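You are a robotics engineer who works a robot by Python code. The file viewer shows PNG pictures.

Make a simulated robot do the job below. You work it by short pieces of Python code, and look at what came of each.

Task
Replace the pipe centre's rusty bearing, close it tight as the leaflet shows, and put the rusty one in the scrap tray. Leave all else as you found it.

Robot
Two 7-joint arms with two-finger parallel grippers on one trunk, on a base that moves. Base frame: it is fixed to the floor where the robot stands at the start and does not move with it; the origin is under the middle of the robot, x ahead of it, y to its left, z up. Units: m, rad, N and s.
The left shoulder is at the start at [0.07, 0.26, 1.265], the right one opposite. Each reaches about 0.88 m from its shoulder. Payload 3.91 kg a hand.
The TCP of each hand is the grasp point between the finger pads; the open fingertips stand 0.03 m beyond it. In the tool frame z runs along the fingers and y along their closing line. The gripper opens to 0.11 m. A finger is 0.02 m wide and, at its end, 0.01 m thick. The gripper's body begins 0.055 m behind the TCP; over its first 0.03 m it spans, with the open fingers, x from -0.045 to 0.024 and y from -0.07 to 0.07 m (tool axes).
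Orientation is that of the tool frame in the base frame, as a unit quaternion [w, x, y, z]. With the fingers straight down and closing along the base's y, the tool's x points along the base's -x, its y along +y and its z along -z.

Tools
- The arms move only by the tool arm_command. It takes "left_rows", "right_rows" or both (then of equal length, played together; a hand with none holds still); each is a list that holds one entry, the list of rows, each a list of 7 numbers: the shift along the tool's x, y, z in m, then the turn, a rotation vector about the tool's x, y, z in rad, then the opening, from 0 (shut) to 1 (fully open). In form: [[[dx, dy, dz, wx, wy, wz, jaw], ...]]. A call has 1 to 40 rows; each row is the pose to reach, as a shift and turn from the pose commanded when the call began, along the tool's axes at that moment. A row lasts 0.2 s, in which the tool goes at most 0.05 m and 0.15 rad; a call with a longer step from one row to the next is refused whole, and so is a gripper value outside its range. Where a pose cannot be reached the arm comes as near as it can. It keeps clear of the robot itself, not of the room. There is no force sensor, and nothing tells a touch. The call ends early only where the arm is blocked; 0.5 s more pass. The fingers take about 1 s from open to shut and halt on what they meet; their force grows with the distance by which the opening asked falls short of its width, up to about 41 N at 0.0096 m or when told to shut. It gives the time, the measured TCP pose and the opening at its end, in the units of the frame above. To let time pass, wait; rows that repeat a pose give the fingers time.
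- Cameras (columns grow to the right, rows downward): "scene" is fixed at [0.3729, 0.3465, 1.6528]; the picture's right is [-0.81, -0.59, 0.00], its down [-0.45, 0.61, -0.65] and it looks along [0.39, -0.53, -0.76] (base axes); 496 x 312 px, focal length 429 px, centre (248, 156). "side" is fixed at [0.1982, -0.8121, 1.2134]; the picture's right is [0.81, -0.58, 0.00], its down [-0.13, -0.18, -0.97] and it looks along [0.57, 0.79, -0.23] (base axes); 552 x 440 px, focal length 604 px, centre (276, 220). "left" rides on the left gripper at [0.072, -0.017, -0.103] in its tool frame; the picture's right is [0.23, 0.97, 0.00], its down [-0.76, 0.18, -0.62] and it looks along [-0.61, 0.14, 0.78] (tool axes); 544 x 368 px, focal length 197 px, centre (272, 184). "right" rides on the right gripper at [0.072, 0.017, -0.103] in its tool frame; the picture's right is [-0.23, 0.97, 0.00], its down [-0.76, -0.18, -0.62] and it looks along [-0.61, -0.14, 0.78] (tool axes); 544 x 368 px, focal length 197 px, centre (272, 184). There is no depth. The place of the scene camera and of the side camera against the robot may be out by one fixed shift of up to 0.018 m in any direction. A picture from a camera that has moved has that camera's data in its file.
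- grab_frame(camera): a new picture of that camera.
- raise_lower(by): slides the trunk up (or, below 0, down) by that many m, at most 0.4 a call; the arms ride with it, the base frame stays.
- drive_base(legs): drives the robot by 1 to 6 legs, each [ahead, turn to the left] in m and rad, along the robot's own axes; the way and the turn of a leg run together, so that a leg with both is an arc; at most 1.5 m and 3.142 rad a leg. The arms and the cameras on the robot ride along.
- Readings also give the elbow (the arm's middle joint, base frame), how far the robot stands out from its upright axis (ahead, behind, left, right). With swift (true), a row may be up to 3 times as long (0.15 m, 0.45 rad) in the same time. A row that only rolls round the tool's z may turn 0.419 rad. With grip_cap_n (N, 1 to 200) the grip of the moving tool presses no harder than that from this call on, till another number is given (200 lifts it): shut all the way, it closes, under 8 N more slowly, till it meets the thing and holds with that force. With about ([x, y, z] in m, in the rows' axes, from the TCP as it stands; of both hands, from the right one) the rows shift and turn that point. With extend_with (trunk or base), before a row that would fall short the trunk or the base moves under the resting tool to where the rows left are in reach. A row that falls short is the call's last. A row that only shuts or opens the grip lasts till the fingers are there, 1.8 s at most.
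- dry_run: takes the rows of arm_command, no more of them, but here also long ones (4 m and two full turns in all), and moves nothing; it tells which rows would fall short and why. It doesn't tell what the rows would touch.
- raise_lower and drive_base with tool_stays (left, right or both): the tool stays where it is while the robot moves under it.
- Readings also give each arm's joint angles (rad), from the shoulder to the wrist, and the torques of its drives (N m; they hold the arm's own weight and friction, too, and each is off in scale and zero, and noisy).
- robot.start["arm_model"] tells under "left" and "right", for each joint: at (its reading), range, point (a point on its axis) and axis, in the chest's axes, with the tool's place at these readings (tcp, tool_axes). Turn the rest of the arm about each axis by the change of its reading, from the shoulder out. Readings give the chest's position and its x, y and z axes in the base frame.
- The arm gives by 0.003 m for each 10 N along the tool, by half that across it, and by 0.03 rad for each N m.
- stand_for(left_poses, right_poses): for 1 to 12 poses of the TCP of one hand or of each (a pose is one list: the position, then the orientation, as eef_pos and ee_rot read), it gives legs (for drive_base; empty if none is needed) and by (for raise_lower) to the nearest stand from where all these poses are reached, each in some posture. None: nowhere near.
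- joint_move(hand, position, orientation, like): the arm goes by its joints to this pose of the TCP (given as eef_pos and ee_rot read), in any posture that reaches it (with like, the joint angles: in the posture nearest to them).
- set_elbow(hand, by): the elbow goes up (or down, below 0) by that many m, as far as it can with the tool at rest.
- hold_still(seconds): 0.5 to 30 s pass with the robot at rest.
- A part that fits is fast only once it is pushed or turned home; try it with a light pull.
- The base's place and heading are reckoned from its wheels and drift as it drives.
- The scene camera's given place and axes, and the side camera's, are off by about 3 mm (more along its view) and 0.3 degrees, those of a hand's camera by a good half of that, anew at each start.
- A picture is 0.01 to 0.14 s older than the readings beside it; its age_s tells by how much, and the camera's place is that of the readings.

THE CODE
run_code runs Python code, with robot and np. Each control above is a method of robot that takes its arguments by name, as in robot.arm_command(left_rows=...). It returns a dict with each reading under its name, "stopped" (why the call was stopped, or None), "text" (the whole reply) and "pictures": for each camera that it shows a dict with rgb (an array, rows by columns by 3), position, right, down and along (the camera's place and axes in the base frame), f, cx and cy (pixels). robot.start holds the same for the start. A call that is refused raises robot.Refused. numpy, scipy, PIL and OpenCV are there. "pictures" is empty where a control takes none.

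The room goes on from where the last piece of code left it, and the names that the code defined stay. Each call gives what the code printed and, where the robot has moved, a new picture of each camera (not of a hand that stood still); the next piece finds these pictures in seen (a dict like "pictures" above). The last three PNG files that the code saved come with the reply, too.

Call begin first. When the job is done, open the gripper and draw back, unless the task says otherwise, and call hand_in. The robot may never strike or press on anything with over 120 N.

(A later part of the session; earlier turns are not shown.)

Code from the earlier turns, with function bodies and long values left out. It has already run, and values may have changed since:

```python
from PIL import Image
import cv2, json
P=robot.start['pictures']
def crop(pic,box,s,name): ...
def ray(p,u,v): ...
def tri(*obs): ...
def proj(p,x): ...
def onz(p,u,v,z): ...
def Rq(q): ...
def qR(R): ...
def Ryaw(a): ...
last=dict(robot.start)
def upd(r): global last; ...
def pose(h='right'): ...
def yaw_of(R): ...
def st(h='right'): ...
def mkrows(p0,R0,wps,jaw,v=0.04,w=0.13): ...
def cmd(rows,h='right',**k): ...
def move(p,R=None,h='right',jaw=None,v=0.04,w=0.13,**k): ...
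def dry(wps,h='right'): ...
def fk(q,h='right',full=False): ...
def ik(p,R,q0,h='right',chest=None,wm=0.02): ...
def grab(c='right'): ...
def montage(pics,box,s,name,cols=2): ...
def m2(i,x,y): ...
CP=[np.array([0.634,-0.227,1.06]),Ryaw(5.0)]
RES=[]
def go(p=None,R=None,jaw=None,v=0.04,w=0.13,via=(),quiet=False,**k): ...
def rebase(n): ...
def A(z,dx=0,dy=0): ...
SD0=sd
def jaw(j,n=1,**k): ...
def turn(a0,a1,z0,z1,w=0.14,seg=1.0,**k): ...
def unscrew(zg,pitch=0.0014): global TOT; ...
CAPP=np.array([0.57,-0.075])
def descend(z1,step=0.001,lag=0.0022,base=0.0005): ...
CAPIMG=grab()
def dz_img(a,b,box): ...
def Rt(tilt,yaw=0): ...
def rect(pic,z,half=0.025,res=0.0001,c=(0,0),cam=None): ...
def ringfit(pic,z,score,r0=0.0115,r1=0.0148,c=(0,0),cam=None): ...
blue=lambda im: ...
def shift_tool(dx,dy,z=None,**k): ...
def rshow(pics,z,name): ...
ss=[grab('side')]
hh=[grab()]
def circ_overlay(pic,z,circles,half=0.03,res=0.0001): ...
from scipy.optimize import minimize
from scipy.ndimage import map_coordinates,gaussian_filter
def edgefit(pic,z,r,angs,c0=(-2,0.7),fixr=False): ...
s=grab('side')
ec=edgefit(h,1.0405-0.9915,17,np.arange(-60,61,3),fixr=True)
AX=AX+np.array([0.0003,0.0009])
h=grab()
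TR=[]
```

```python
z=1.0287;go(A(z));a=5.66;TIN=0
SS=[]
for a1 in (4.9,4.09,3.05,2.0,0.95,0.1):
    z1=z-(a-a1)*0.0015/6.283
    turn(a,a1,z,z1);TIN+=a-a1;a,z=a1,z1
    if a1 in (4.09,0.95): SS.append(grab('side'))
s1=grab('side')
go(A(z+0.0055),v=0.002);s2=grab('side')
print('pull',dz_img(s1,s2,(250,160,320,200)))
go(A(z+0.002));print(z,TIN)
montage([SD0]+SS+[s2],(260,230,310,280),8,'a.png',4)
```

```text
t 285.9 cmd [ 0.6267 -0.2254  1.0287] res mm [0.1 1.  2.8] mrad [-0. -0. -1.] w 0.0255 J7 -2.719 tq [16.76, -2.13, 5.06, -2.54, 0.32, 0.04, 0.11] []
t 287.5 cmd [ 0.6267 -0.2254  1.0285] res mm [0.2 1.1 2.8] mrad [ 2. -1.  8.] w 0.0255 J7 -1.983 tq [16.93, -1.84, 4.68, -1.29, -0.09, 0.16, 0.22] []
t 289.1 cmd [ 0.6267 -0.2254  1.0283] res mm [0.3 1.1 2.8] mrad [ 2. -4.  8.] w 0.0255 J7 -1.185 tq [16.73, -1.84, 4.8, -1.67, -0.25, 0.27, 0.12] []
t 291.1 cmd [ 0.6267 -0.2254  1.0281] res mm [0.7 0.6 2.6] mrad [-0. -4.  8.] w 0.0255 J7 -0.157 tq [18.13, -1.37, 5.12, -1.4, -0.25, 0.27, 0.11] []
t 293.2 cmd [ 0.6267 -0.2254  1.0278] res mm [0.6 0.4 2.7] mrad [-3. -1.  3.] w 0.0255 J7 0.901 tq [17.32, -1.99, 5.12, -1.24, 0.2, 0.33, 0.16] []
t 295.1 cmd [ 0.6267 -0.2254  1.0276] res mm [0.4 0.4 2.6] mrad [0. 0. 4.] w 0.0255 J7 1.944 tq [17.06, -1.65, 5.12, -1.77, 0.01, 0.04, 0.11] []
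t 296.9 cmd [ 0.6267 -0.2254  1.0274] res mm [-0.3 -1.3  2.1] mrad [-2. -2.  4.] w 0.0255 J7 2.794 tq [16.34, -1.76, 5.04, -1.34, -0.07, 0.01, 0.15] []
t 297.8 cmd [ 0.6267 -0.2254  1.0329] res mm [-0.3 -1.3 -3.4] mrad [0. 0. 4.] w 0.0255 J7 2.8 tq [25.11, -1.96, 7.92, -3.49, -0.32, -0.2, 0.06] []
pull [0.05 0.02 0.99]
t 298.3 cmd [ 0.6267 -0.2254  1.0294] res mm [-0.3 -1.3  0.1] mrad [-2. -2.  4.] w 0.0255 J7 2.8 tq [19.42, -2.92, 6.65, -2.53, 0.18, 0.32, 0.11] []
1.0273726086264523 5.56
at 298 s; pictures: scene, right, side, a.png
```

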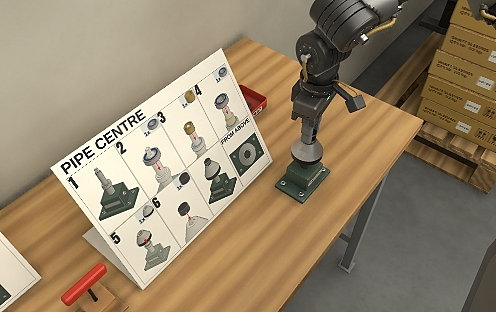

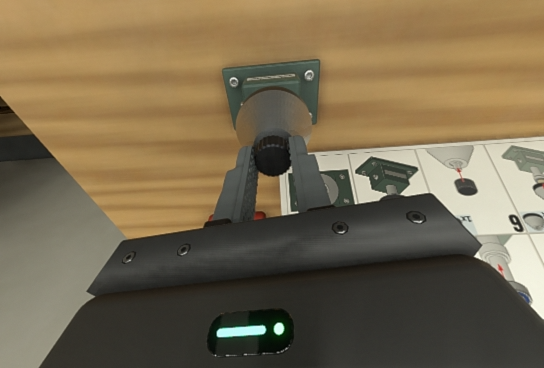

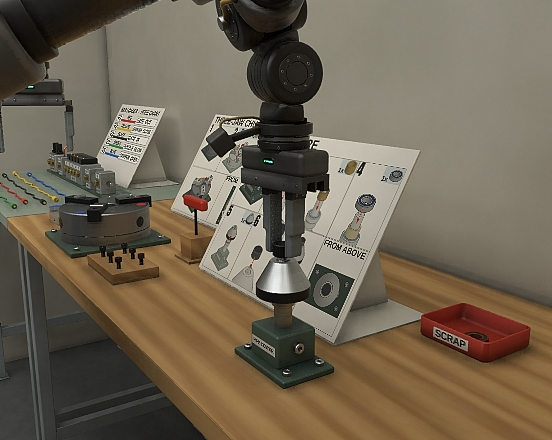

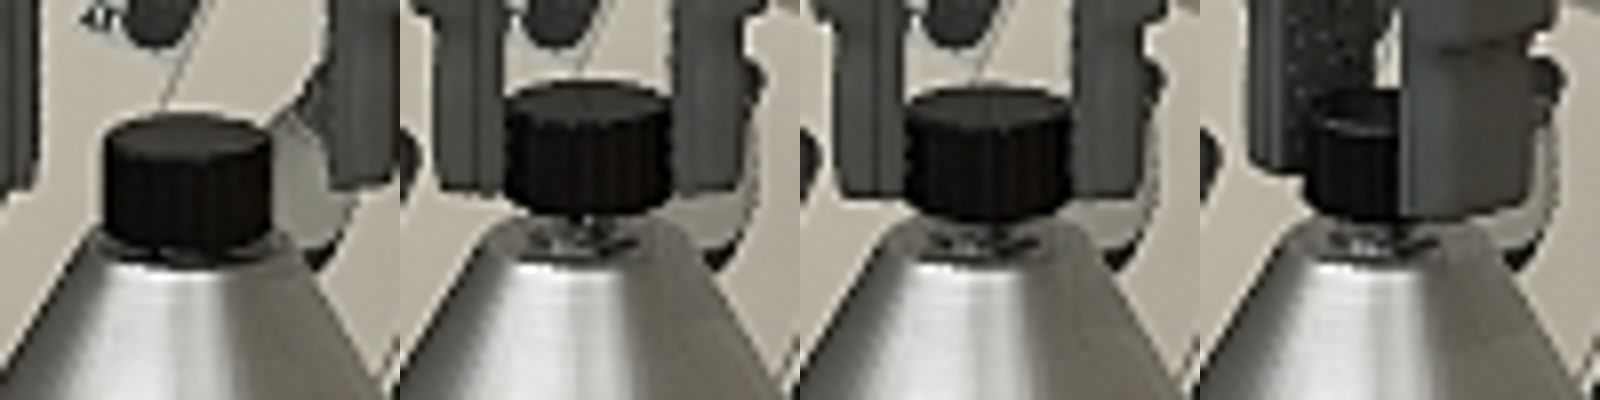

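```python
def screw(zg,stops=(4.9,4.09,3.05,2.0,0.95,0.1),a0=5.75):
    global TIN
    jaw(0.36,2)
    turn(0.1,a0,CP[0][2],zg,w=0.4,seg=1.2,quiet=True)
    jaw(0,2)
    z=zg-0.0005;a=a0;S_=None
    for a1 in stops:
        z1=z-(a-a1)*0.0015/6.283
        turn(a,a1,z,z1);TIN+=a-a1;a,z=a1,z1
        if a1==0.95: S_=grab('side')
        if RES[-1][5]>0.02: print('torque');break
    print('TIN',TIN);return S_
SS=[screw(1.0298),screw(1.0285)]
montage([SD0]+SS,(260,230,310,280),8,'a.png',4)
```

```text
jaw 0.36 w 0.0395 res mm [-0.5 -0.1  0. ] mrad [-2. -2.  4.] tq [19.42, -1.59, 6.29, -2.08, -0.06, 0.0, 0.11]
jaw 0 w 0.0257 res mm [ 0.7 -1.4  0.8] mrad [2. 1. 5.] tq [19.18, -1.49, 5.42, -3.09, -0.1, -0.03, 0.14]
t 305.3 cmd [ 0.6267 -0.2254  1.0291] res mm [ 0.9 -1.2  1.3] mrad [-0. -0.  2.] w 0.0257 J7 -1.981 tq [18.58, -1.88, 5.57, -2.49, 0.05, -0.09, 0.15] []
t 306.9 cmd [ 0.6267 -0.2254  1.0289] res mm [ 1.1 -1.3  1.3] mrad [-0. -0.  1.] w 0.0257 J7 -1.185 tq [17.99, -1.42, 5.42, -1.84, -0.35, 0.32, 0.17] []
t 308.9 cmd [ 0.6267 -0.2254  1.0287] res mm [ 0.5 -0.4  2.3] mrad [-0. -6. -2.] w 0.0257 J7 -0.14 tq [17.95, -1.55, 5.7, -1.66, -0.18, 0.3, 0.18] []
t 310.9 cmd [ 0.6267 -0.2254  1.0284] res mm [ 0.4 -0.6  2.3] mrad [ 1. -6.  1.] w 0.0257 J7 0.901 tq [17.7, -2.33, 5.66, -1.37, 0.17, 0.24, 0.12] []
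t 313.0 cmd [ 0.6267 -0.2254  1.0282] res mm [ 0.8 -0.6  1.5] mrad [ 2. -4.  4.] w 0.0257 J7 1.943 tq [18.33, -1.66, 5.93, -2.24, 0.11, 0.21, 0.19] []
t 314.9 cmd [ 0.6267 -0.2254  1.028 ] res mm [ 0.7 -0.4  1.5] mrad [-2. -2. -2.] w 0.0257 J7 2.8 tq [18.17, -2.41, 5.72, -1.79, -0.15, 0.07, 0.05] []
TIN 11.209999999999999
jaw 0.36 w 0.04 res mm [ 0.  -0.5 -1. ] mrad [-2. -2.  6.] tq [19.99, -1.52, 6.16, -2.42, -0.1, 0.06, 0.06]
jaw 0 w 0.0261 res mm [ 0.2 -0.5 -1.2] mrad [2. 1. 3.] tq [19.94, -2.06, 5.0, -2.77, -0.08, 0.04, 0.17]
t 321.9 cmd [ 0.6267 -0.2254  1.0278] res mm [ 0.3 -0.4 -0.7] mrad [ 2. -1.  2.] w 0.0261 J7 -1.976 tq [18.79, -1.85, 5.17, -3.12, 0.07, 0.0, 0.08] []
t 323.5 cmd [ 0.6267 -0.2254  1.0276] res mm [ 0.4 -0.4 -0.7] mrad [ 1. -2.  3.] w 0.0261 J7 -1.178 tq [19.57, -1.58, 5.57, -1.89, -0.24, 0.1, 0.22] []
t 325.5 cmd [ 0.6267 -0.2254  1.0274] res mm [ 0.5 -0.6 -0.7] mrad [-0. -4.  4.] w 0.0261 J7 -0.15 tq [18.41, -2.01, 5.65, -1.13, -0.28, 0.48, 0.15] []
t 327.5 cmd [ 0.6267 -0.2254  1.0271] res mm [0.8 0.2 0.1] mrad [-2.  1.  3.] w 0.0261 J7 0.902 tq [19.71, -2.0, 5.71, -2.81, 0.0, -0.06, 0.16] []
t 329.7 cmd [ 0.6267 -0.2254  1.0269] res mm [0.5 0.3 0.1] mrad [-4.  3.  1.] w 0.0261 J7 1.951 tq [18.94, -2.44, 6.35, -2.08, 0.29, 0.19, 0.16] []
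t 331.5 cmd [ 0.6267 -0.2254  1.0267] res mm [0.5 0.4 0.1] mrad [0. 0. 0.] w 0.0261 J7 2.801 tq [18.26, -2.19, 5.76, -2.32, 0.06, 0.09, 0.17] []
TIN 16.860000000000003
at 332 s; pictures: scene, side, a.png
```

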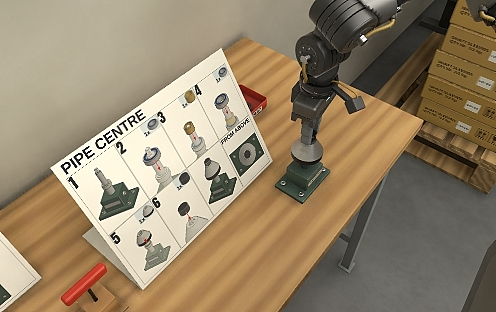

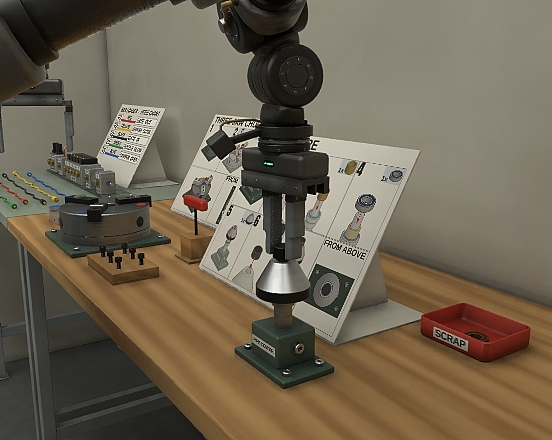

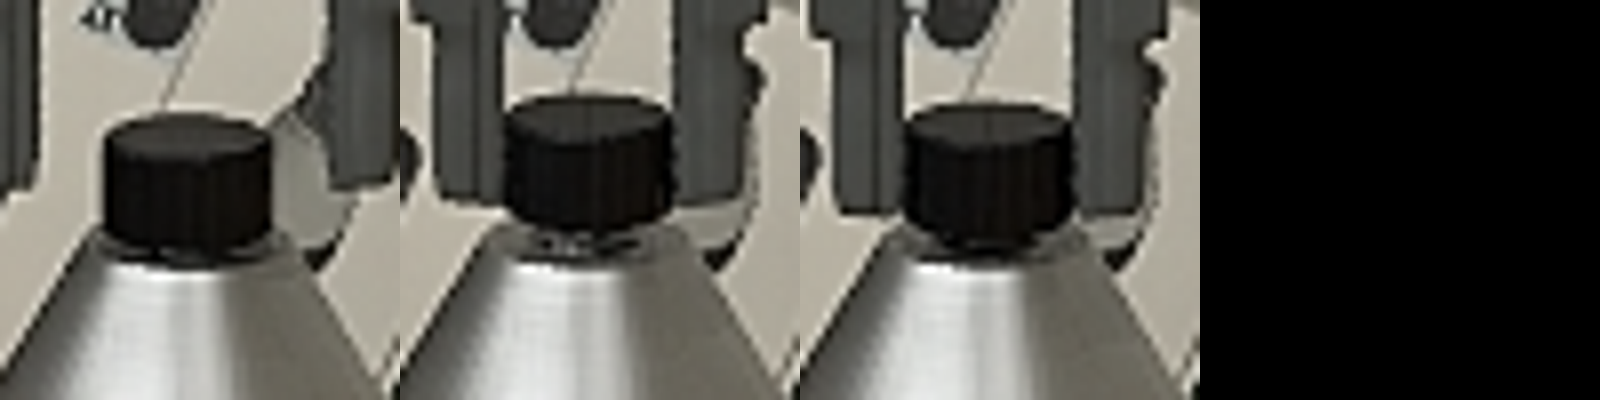

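```python
SS.append(screw(1.0275))
montage([SD0]+SS,(260,230,310,280),8,'a.png',4)
```

```text
jaw 0.36 w 0.0401 res mm [-0.1 -0.1 -0.8] mrad [-2.  2. -2.] tq [19.93, -1.48, 6.29, -2.8, -0.16, 0.07, 0.11]
jaw 0 w 0.0258 res mm [-0.4 -0.3 -0.6] mrad [5. 3. 7.] tq [19.6, -2.27, 5.13, -2.73, 0.11, -0.06, 0.09]
t 338.4 cmd [ 0.6267 -0.2254  1.0268] res mm [-0.2 -0.1 -0.1] mrad [3. 0. 2.] w 0.0258 J7 -1.981 tq [18.37, -1.7, 6.22, -2.0, 0.08, 0.01, 0.18] []
t 340.1 cmd [ 0.6267 -0.2254  1.0266] res mm [ 0.2 -0.1 -0.1] mrad [ 2. -4.  3.] w 0.0258 J7 -1.182 tq [20.06, -1.49, 5.73, -1.86, -0.17, 0.15, 0.12] []
t 342.0 cmd [ 0.6267 -0.2254  1.0264] res mm [ 0.3 -0.5 -0.1] mrad [-0. -6.  2.] w 0.0259 J7 -0.141 tq [17.75, -1.48, 5.27, -1.56, -0.14, 0.48, 0.17] []
t 344.1 cmd [ 0.6267 -0.2254  1.0261] res mm [ 0.4 -1.5  1.3] mrad [-1. -2. -2.] w 0.0259 J7 0.901 tq [17.46, -2.36, 5.95, -1.25, 0.26, 0.52, 0.16] []
t 346.1 cmd [ 0.6267 -0.2254  1.0259] res mm [ 0.  -1.4  1.2] mrad [-2. -1.  1.] w 0.0259 J7 1.951 tq [17.58, -1.93, 5.42, -0.47, -0.06, 0.5, 0.11] []
t 348.0 cmd [ 0.6267 -0.2254  1.0257] res mm [ 1.1 -0.4  1.1] mrad [ 0. -2.  0.] w 0.0259 J7 2.796 tq [19.0, -2.72, 5.16, -2.59, 0.08, 0.06, 0.17] []
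TIN 22.510000000000005
at 348 s; pictures: scene, side, a.png
```

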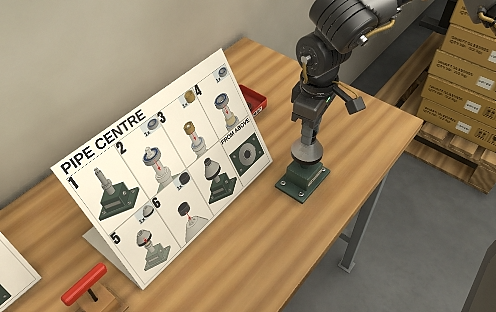

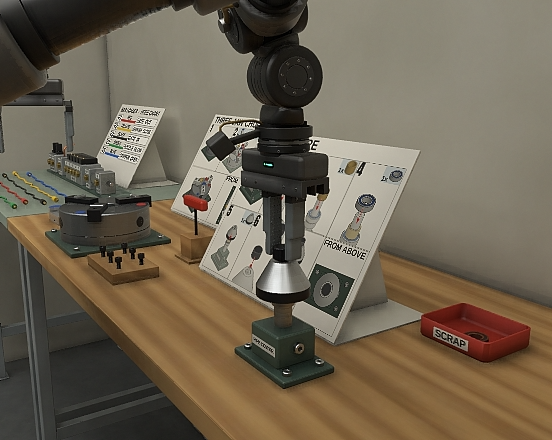

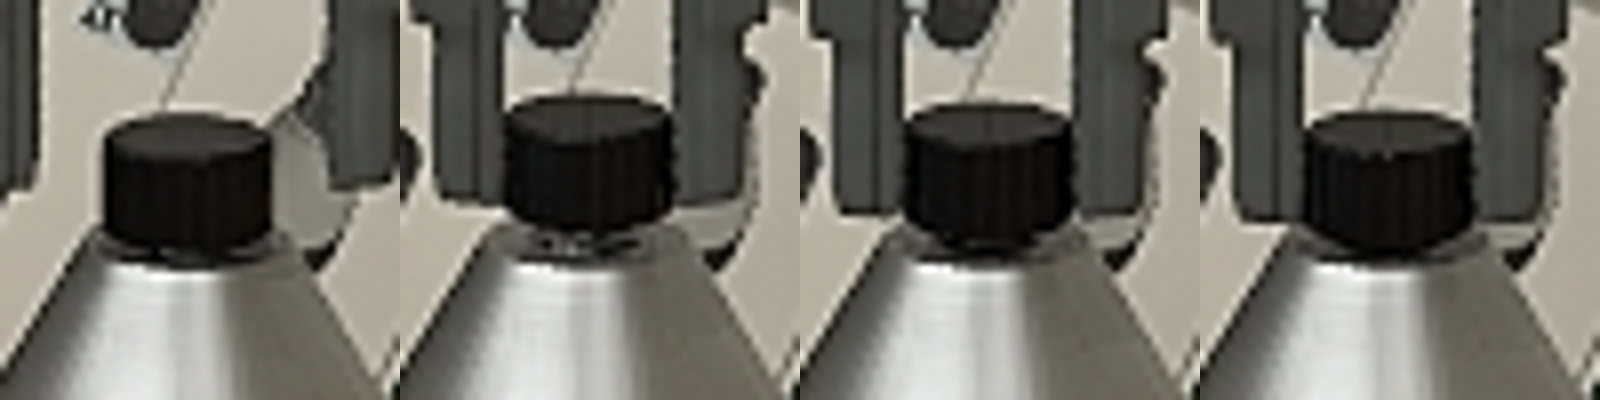

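```python
jaw(0.36,2)
turn(0.1,5.75,CP[0][2],1.026,w=0.4,seg=1.2,quiet=True)
jaw(0,2)
a=5.75;z=1.0257;HH=[]
for i in range(24):
    a1=a-0.2;z=max(1.0252,z-0.00005)
    go(A(z),Ryaw(a1),w=0.07,quiet=True);TIN+=0.2;a=a1
    HH.append(grab())
    tq=last['right_joint torques'][6]
    print(round(TIN,2),round(a,2),'lag',np.round(RES[-1][5]*1000),'tq',tq,'w',last['right_gripper_width'],last['stopped'])
    if tq>0.45 or RES[-1][5]>0.02 or last['stopped']: break
montage(HH[-6:],(245,120,300,185),8,'a.png',3)
```

```text
jaw 0.36 w 0.0397 res mm [ 1.4 -0.2  0.6] mrad [ 0. -2. -2.] tq [20.68, -3.0, 6.09, -2.46, -0.1, 0.08, 0.12]
jaw 0 w 0.0257 res mm [ 1.5 -0.3  0.6] mrad [1. 2. 5.] tq [19.51, -2.02, 5.59, -2.94, 0.02, 0.1, 0.21]
22.71 5.55 lag 3.0 tq 0.17 w 0.0257 None
22.91 5.35 lag 4.0 tq 0.12 w 0.0257 None
23.11 5.15 lag 4.0 tq 0.17 w 0.0257 None
23.31 4.95 lag 3.0 tq 0.12 w 0.0257 None
23.51 4.75 lag 5.0 tq 0.2 w 0.0257 None
23.71 4.55 lag 2.0 tq 0.12 w 0.0257 None
23.91 4.35 lag 3.0 tq 0.19 w 0.0257 None
24.11 4.15 lag 4.0 tq 0.14 w 0.0257 None
24.31 3.95 lag 3.0 tq 0.13 w 0.0257 None
24.51 3.75 lag 3.0 tq 0.09 w 0.0257 None
24.71 3.55 lag 6.0 tq 0.16 w 0.0257 None
24.91 3.35 lag 14.0 tq 0.3 w 0.0257 None
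25.11 3.15 lag 14.0 tq 0.3 w 0.0257 None
25.31 2.95 lag 19.0 tq 0.58 w 0.0258 None
at 366 s; pictures: scene, right, side, a.png
```

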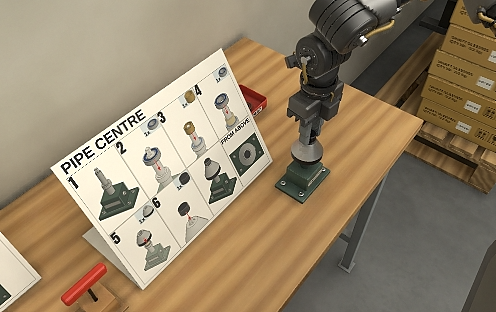

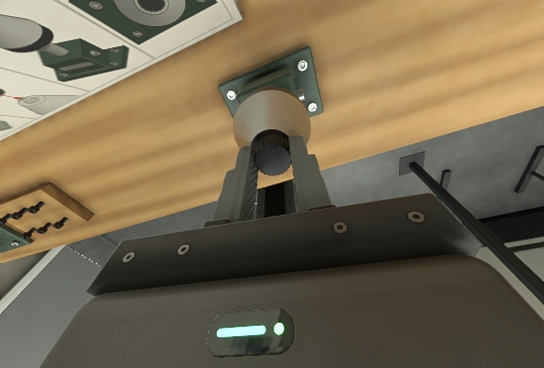

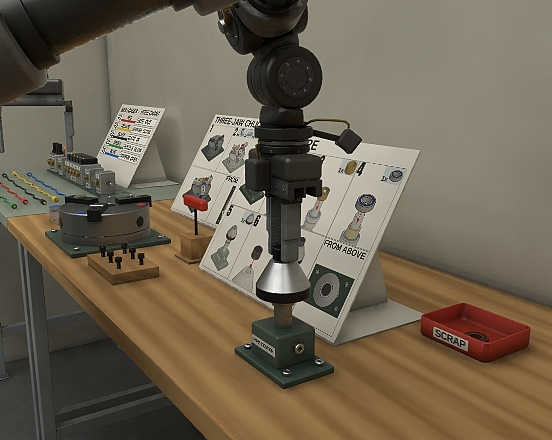

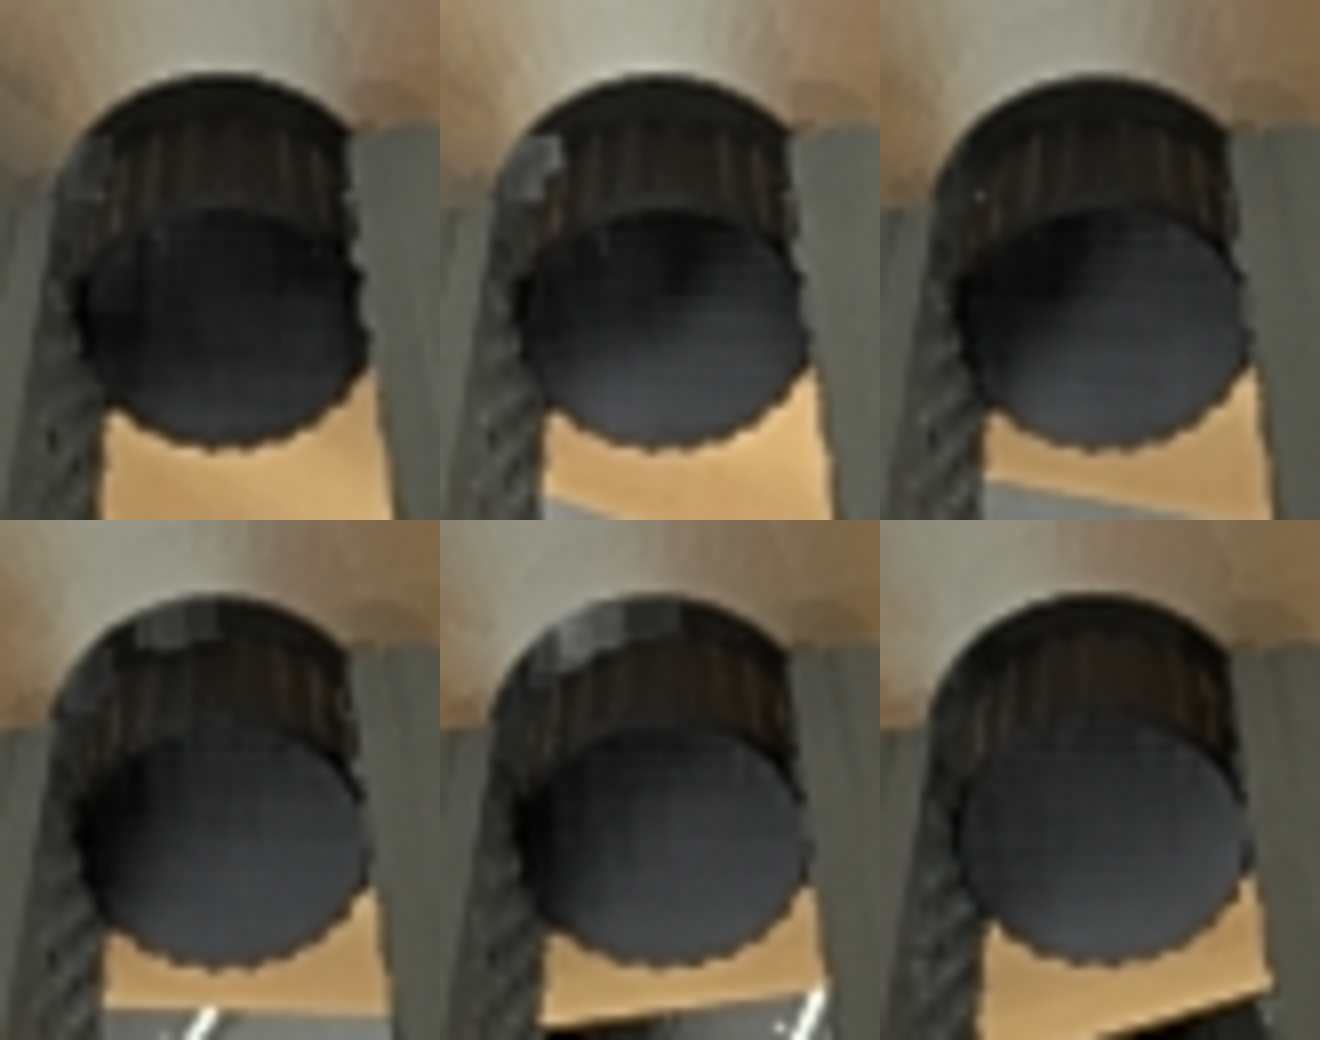

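```python
def knurl(pic):
    im,Xg,Yg=rect(pic,0.0175,0.02,0.0001,c=(-0.0021,0.0006));g=im.astype(np.float32).sum(-1)
    th=np.radians(np.arange(140,221,1.0));prof=[]
    for t in th:
        rr=np.arange(11.5,14.6,0.1)
        prof.append(map_coordinates(g,[(rr*np.cos(t)+20)/0.1,(rr*np.sin(t)+20)/0.1],order=1).mean())
    prof=np.array(prof);prof-=np.polyval(np.polyfit(th,prof,3),th)
    out={N:(prof*np.exp(1j*N*(th-np.pi))).mean() for N in (20,24,28,30)}
    N=max(out,key=lambda k:abs(out[k]));return N,round(abs(out[N]),1),round(np.angle(out[24])/24,3)
print([knurl(h) for h in HH[-6:]])
for i in range(4):
    a-=0.05;go(A(z),Ryaw(a),w=0.03,quiet=True);TIN+=0.05;HH.append(grab())
    tq=last['right_joint torques'][6]
    print(round(TIN,2),round(a,2),'lag',np.round(RES[-1][5]*1000),'tq',tq,'w',last['right_gripper_width'],last['stopped'],knurl(HH[-1]))
    if tq>1.1 or last['stopped']: break
montage(HH[-6:],(245,120,300,185),8,'a.png',3)
```

```text
[(24, np.float64(13.6), np.float64(-0.072)), (24, np.float64(13.5), np.float64(-0.074)), (24, np.float64(10.9), np.float64(-0.075)), (24, np.float64(11.3), np.float64(-0.089)), (24, np.float64(10.9), np.float64(-0.123)), (24, np.float64(7.6), np.float64(0.032))]
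25.36 2.9 lag 19.0 tq 0.47 w 0.0262 None (20, np.float64(8.8), np.float64(-0.024))
25.41 2.85 lag 13.0 tq 0.41 w 0.0261 None (20, np.float64(7.4), np.float64(-0.082))
25.46 2.8 lag 10.0 tq 0.43 w 0.0261 None (20, np.float64(8.8), np.float64(0.124))
25.51 2.75 lag 15.0 tq 0.29 w 0.0263 None (20, np.float64(9.8), np.float64(0.079))
at 369 s; pictures: scene, right, side, a.png
```

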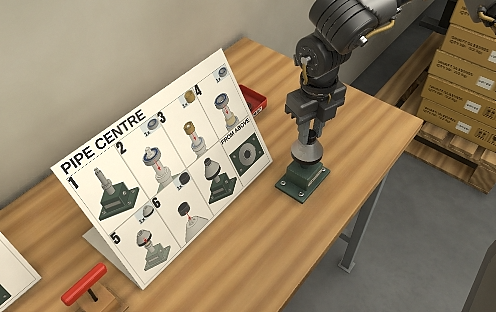

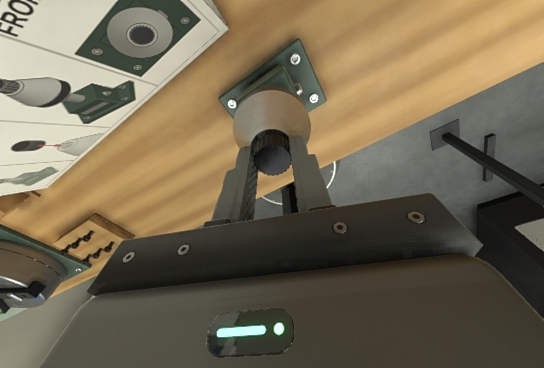

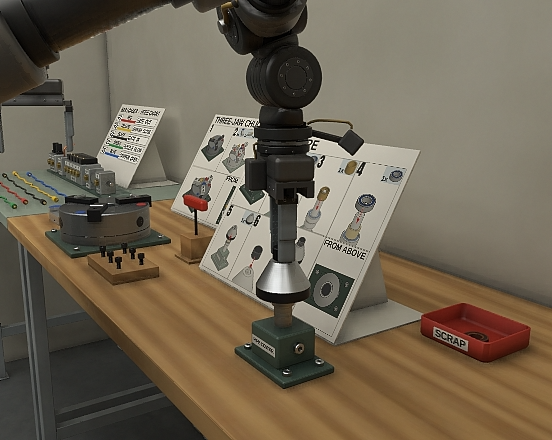

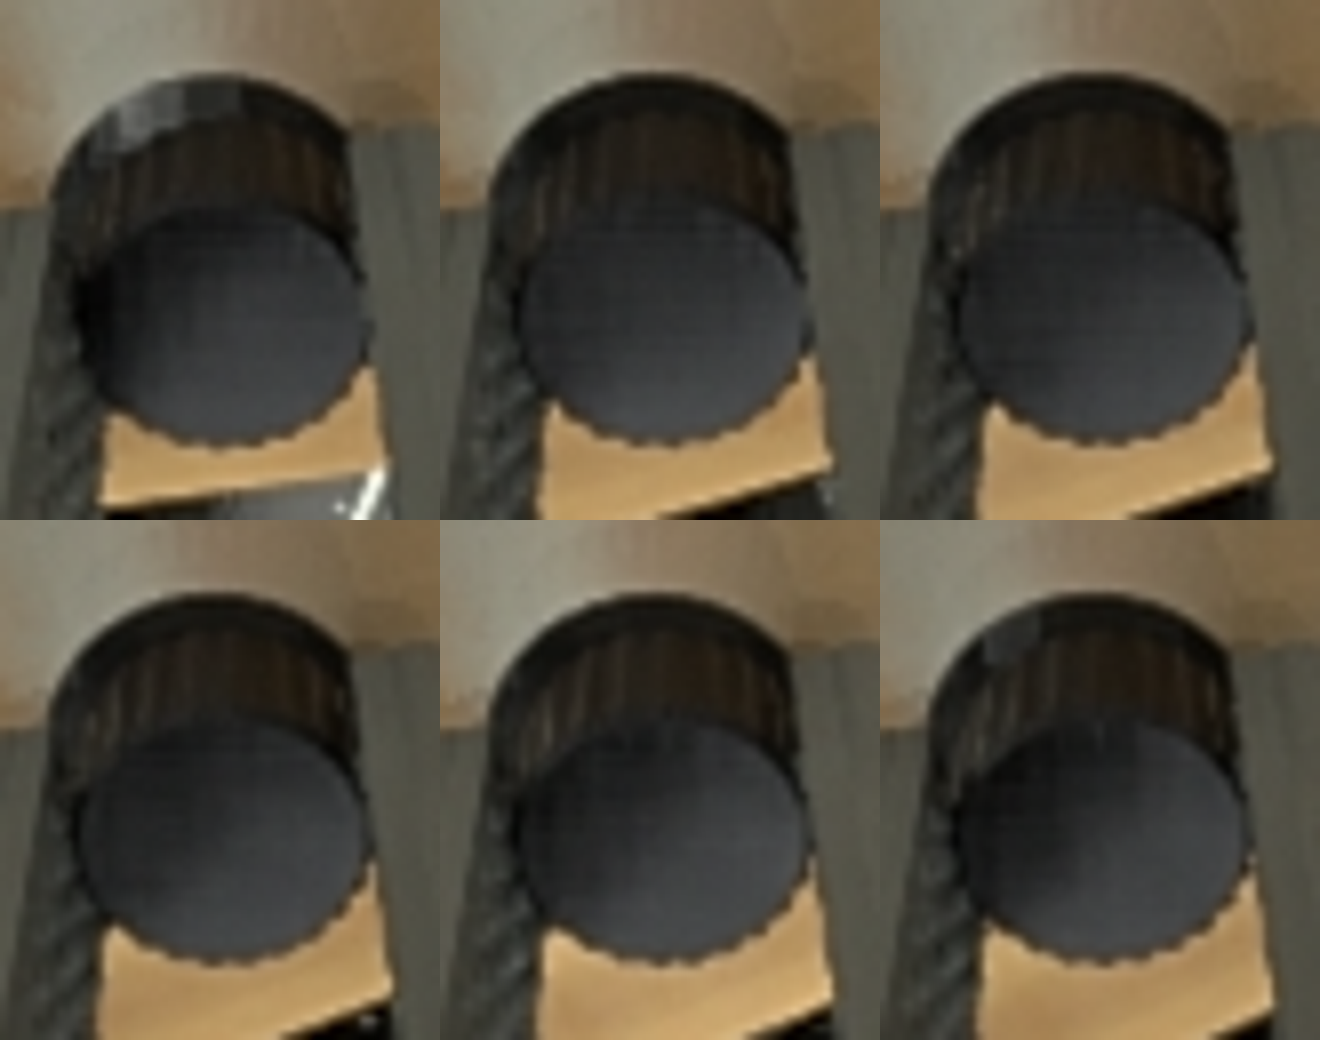

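```python
jaw(0.36,2)
a=3.6;go(A(1.025),Ryaw(a),quiet=True)
jaw(0,2)
h=grab();print(a,knurl(h))
for i in range(6):
    a-=0.05;go(A(1.0248),Ryaw(a),w=0.05,quiet=True);h=grab()
    print(round(a,2),'lag',np.round(RES[-1][5]*1000),'tq',last['right_joint torques'][6],'w',last['right_gripper_width'],last['stopped'],knurl(h))
jaw(0.5,2)
go(A(1.07),v=0.012)
s=grab('side')
print('cap vs start',dz_img(SD0,s,(272,242,295,260)),'cone',dz_img(SD0,s,(254,270,314,310)),'base',dz_img(SD0,s,(240,325,330,385)))
montage([P['side'],s],(245,230,325,320),8,'a.png',2)
```

```text
jaw 0.36 w 0.0398 res mm [-0.3 -0.4 -0.7] mrad [-2.  0.  3.] tq [20.16, -1.54, 6.03, -2.19, -0.03, 0.03, 0.13]
jaw 0 w 0.0253 res mm [-0.1 -0.8  0.1] mrad [-0.  2.  6.] tq [19.87, -1.98, 5.45, -3.06, -0.24, -0.01, 0.04]
3.6 (24, np.float64(12.7), np.float64(-0.123))
3.55 lag 23.0 tq 0.54 w 0.0253 None (24, np.float64(11.5), np.float64(0.106))
3.5 lag 22.0 tq 0.58 w 0.0258 None (24, np.float64(12.6), np.float64(0.055))
3.45 lag 17.0 tq 0.49 w 0.0259 None (24, np.float64(9.3), np.float64(0.004))
3.4 lag 19.0 tq 0.43 w 0.026 None (24, np.float64(11.1), np.float64(-0.041))
3.35 lag 12.0 tq 0.43 w 0.026 None (24, np.float64(13.5), np.float64(-0.097))
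3.3 lag 8.0 tq 0.33 w 0.026 None (24, np.float64(10.9), np.float64(0.099))
jaw 0.5 w 0.0549 res mm [-1.1  0.6  0.1] mrad [-2. -0. -4.] tq [19.89, -1.96, 6.22, -2.59, -0.1, 0.05, 0.11]
t 377.9 cmd [ 0.6267 -0.2254  1.07  ] res mm [-1.5 -0.9  0.6] mrad [-2. -2. -4.] w 0.0549 J7 -0.415 tq [19.17, -1.75, 5.82, -2.77, -0.09, 0.1, 0.22] []
cap vs start [ 0.15 -0.1   0.99] cone [-0.1  -0.21  1.  ] base [-0.02 -0.    1.  ]
at 378 s; pictures: scene, right, side, a.png
```

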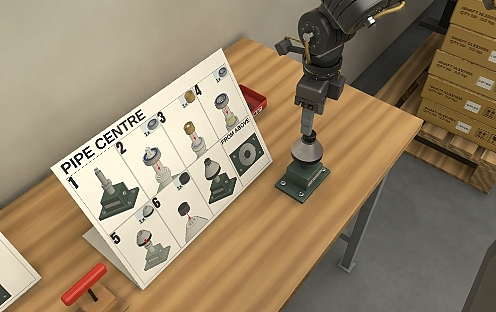

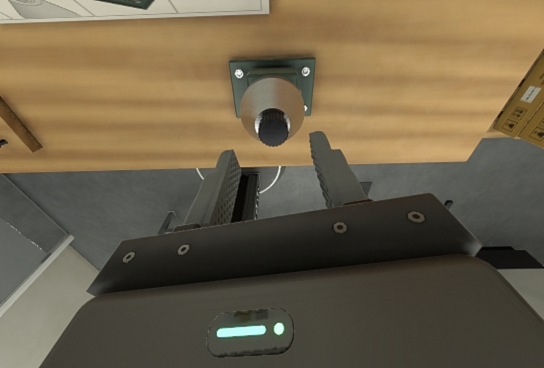

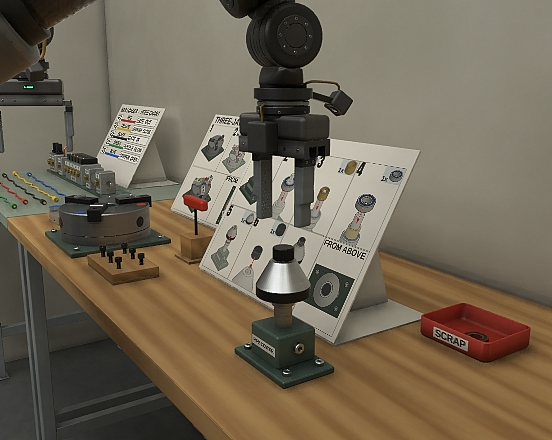

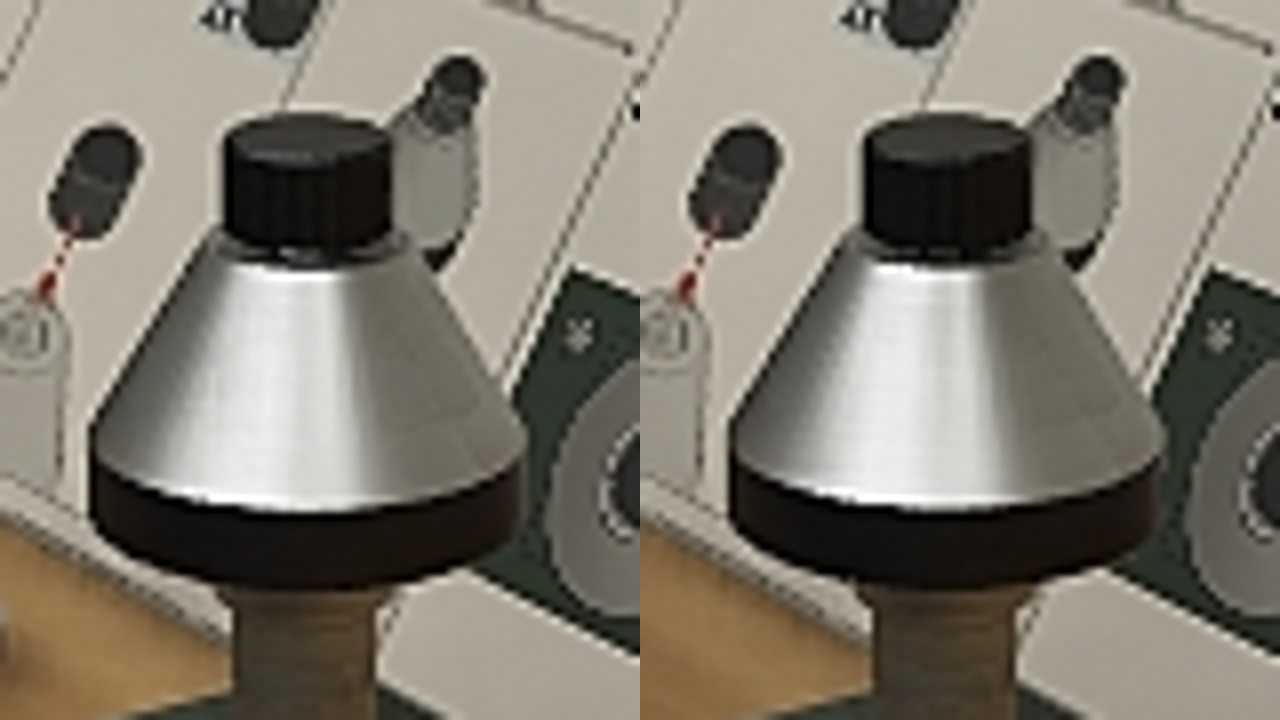

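```python
turn(3.3,0.95,1.07,1.10,w=0.14,jaw=1.0)
go([0.56,-0.36,1.16],Ryaw(0.5),v=0.03,jaw=1.0)
s=grab('side');c=grab('scene');h=grab()
for nm,b in dict(cap=(270,240,297,258),band_bottom=(256,296,312,308),band_top=(258,284,310,297),tray=(418,335,470,365),leaflet=(330,235,400,330)).items(): print(nm,dz_img(P['side'],s,b))
d1=np.abs(s['rgb'].astype(int)-P['side']['rgb']).max(-1);d2=np.abs(c['rgb'].astype(int)-P['scene']['rgb']).max(-1)
M=np.zeros((440,552+496),np.uint8);M[:,:552]=np.clip(d1*3,0,255);M[:312,552:]=np.clip(d2*3,0,255);Image.fromarray(M).save('a.png')
crop(s,(220,220,552,400),3,'b.png')
```

```text
t 381.8 cmd [ 0.6267 -0.2254  1.1   ] res mm [ 0.7 -0.8  0. ] mrad [-4. -2. -1.] w 0.1094 J7 1.916 tq [18.9, -1.82, 5.7, -3.31, -0.1, 0.15, 0.11] []
t 383.9 cmd [ 0.56 -0.36  1.16] res mm [ 0.7 -0.1  0.4] mrad [ 3. -3.  1.] w 0.1094 J7 2.096 tq [14.02, -6.67, 5.3, -3.66, -0.11, 0.01, 0.17] []
cap [-0.02 -0.02  1.  ]
band_bottom [-0.11 -0.17  1.  ]
band_top [-0.23 -0.26  1.  ]
tray [-0.03  0.05  1.  ]
leaflet [-0.02 -0.    1.  ]
at 384 s; pictures: scene, right, side, a.png, b.png
```

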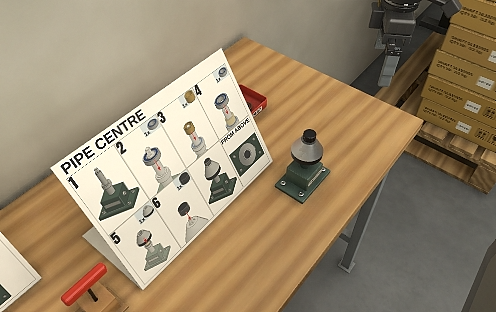

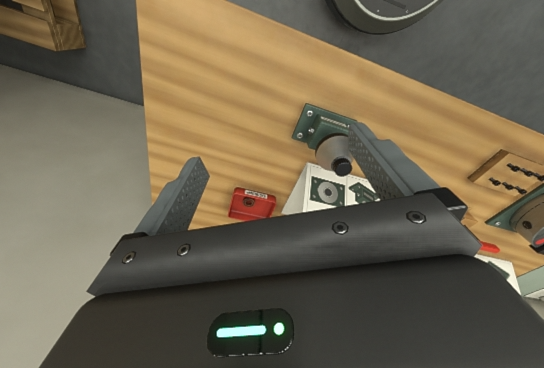

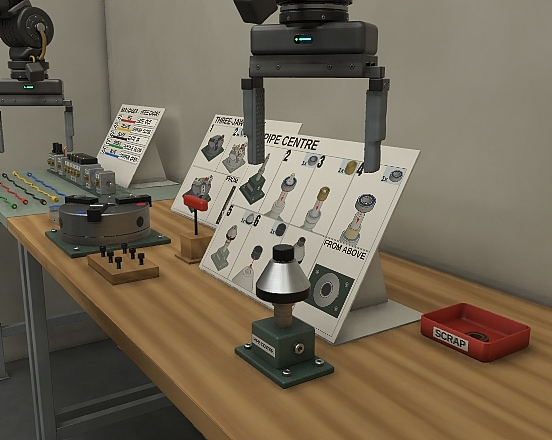

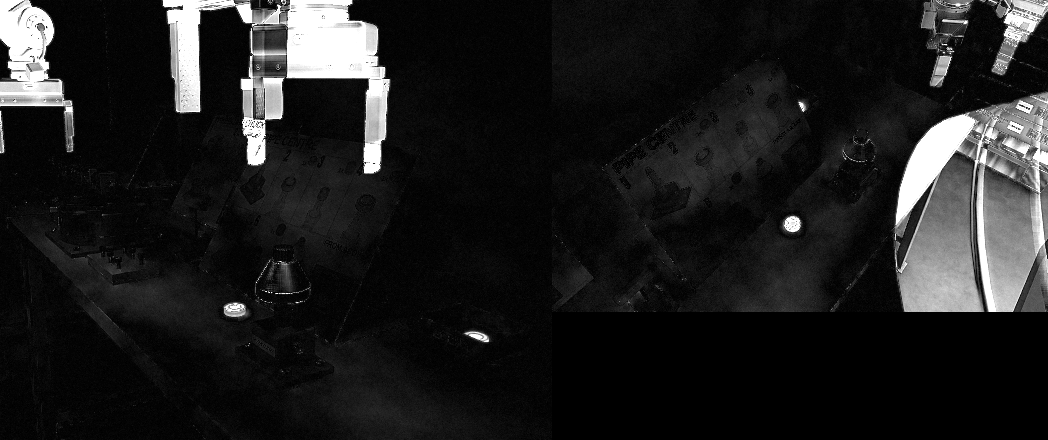

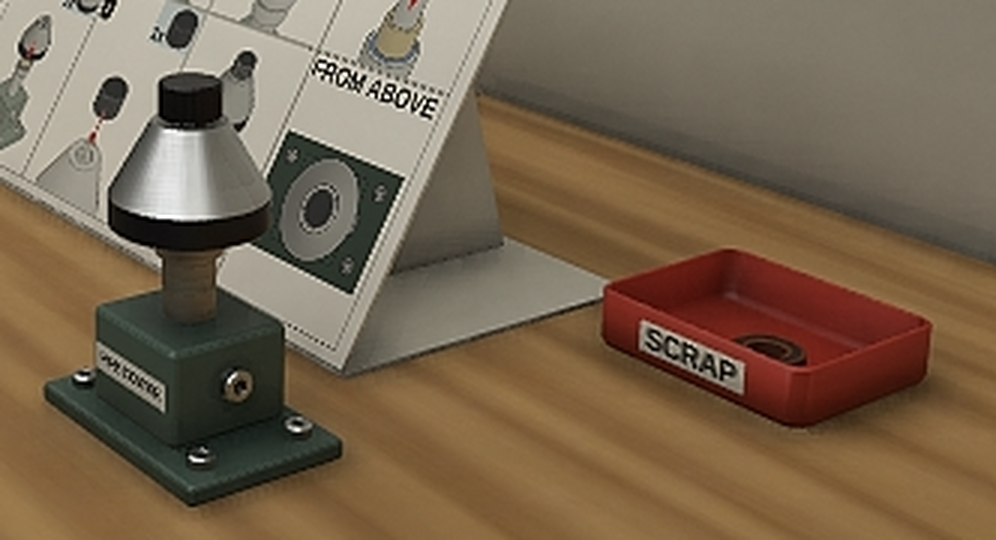

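Request:
hand_in()

```text
Handed in.
```

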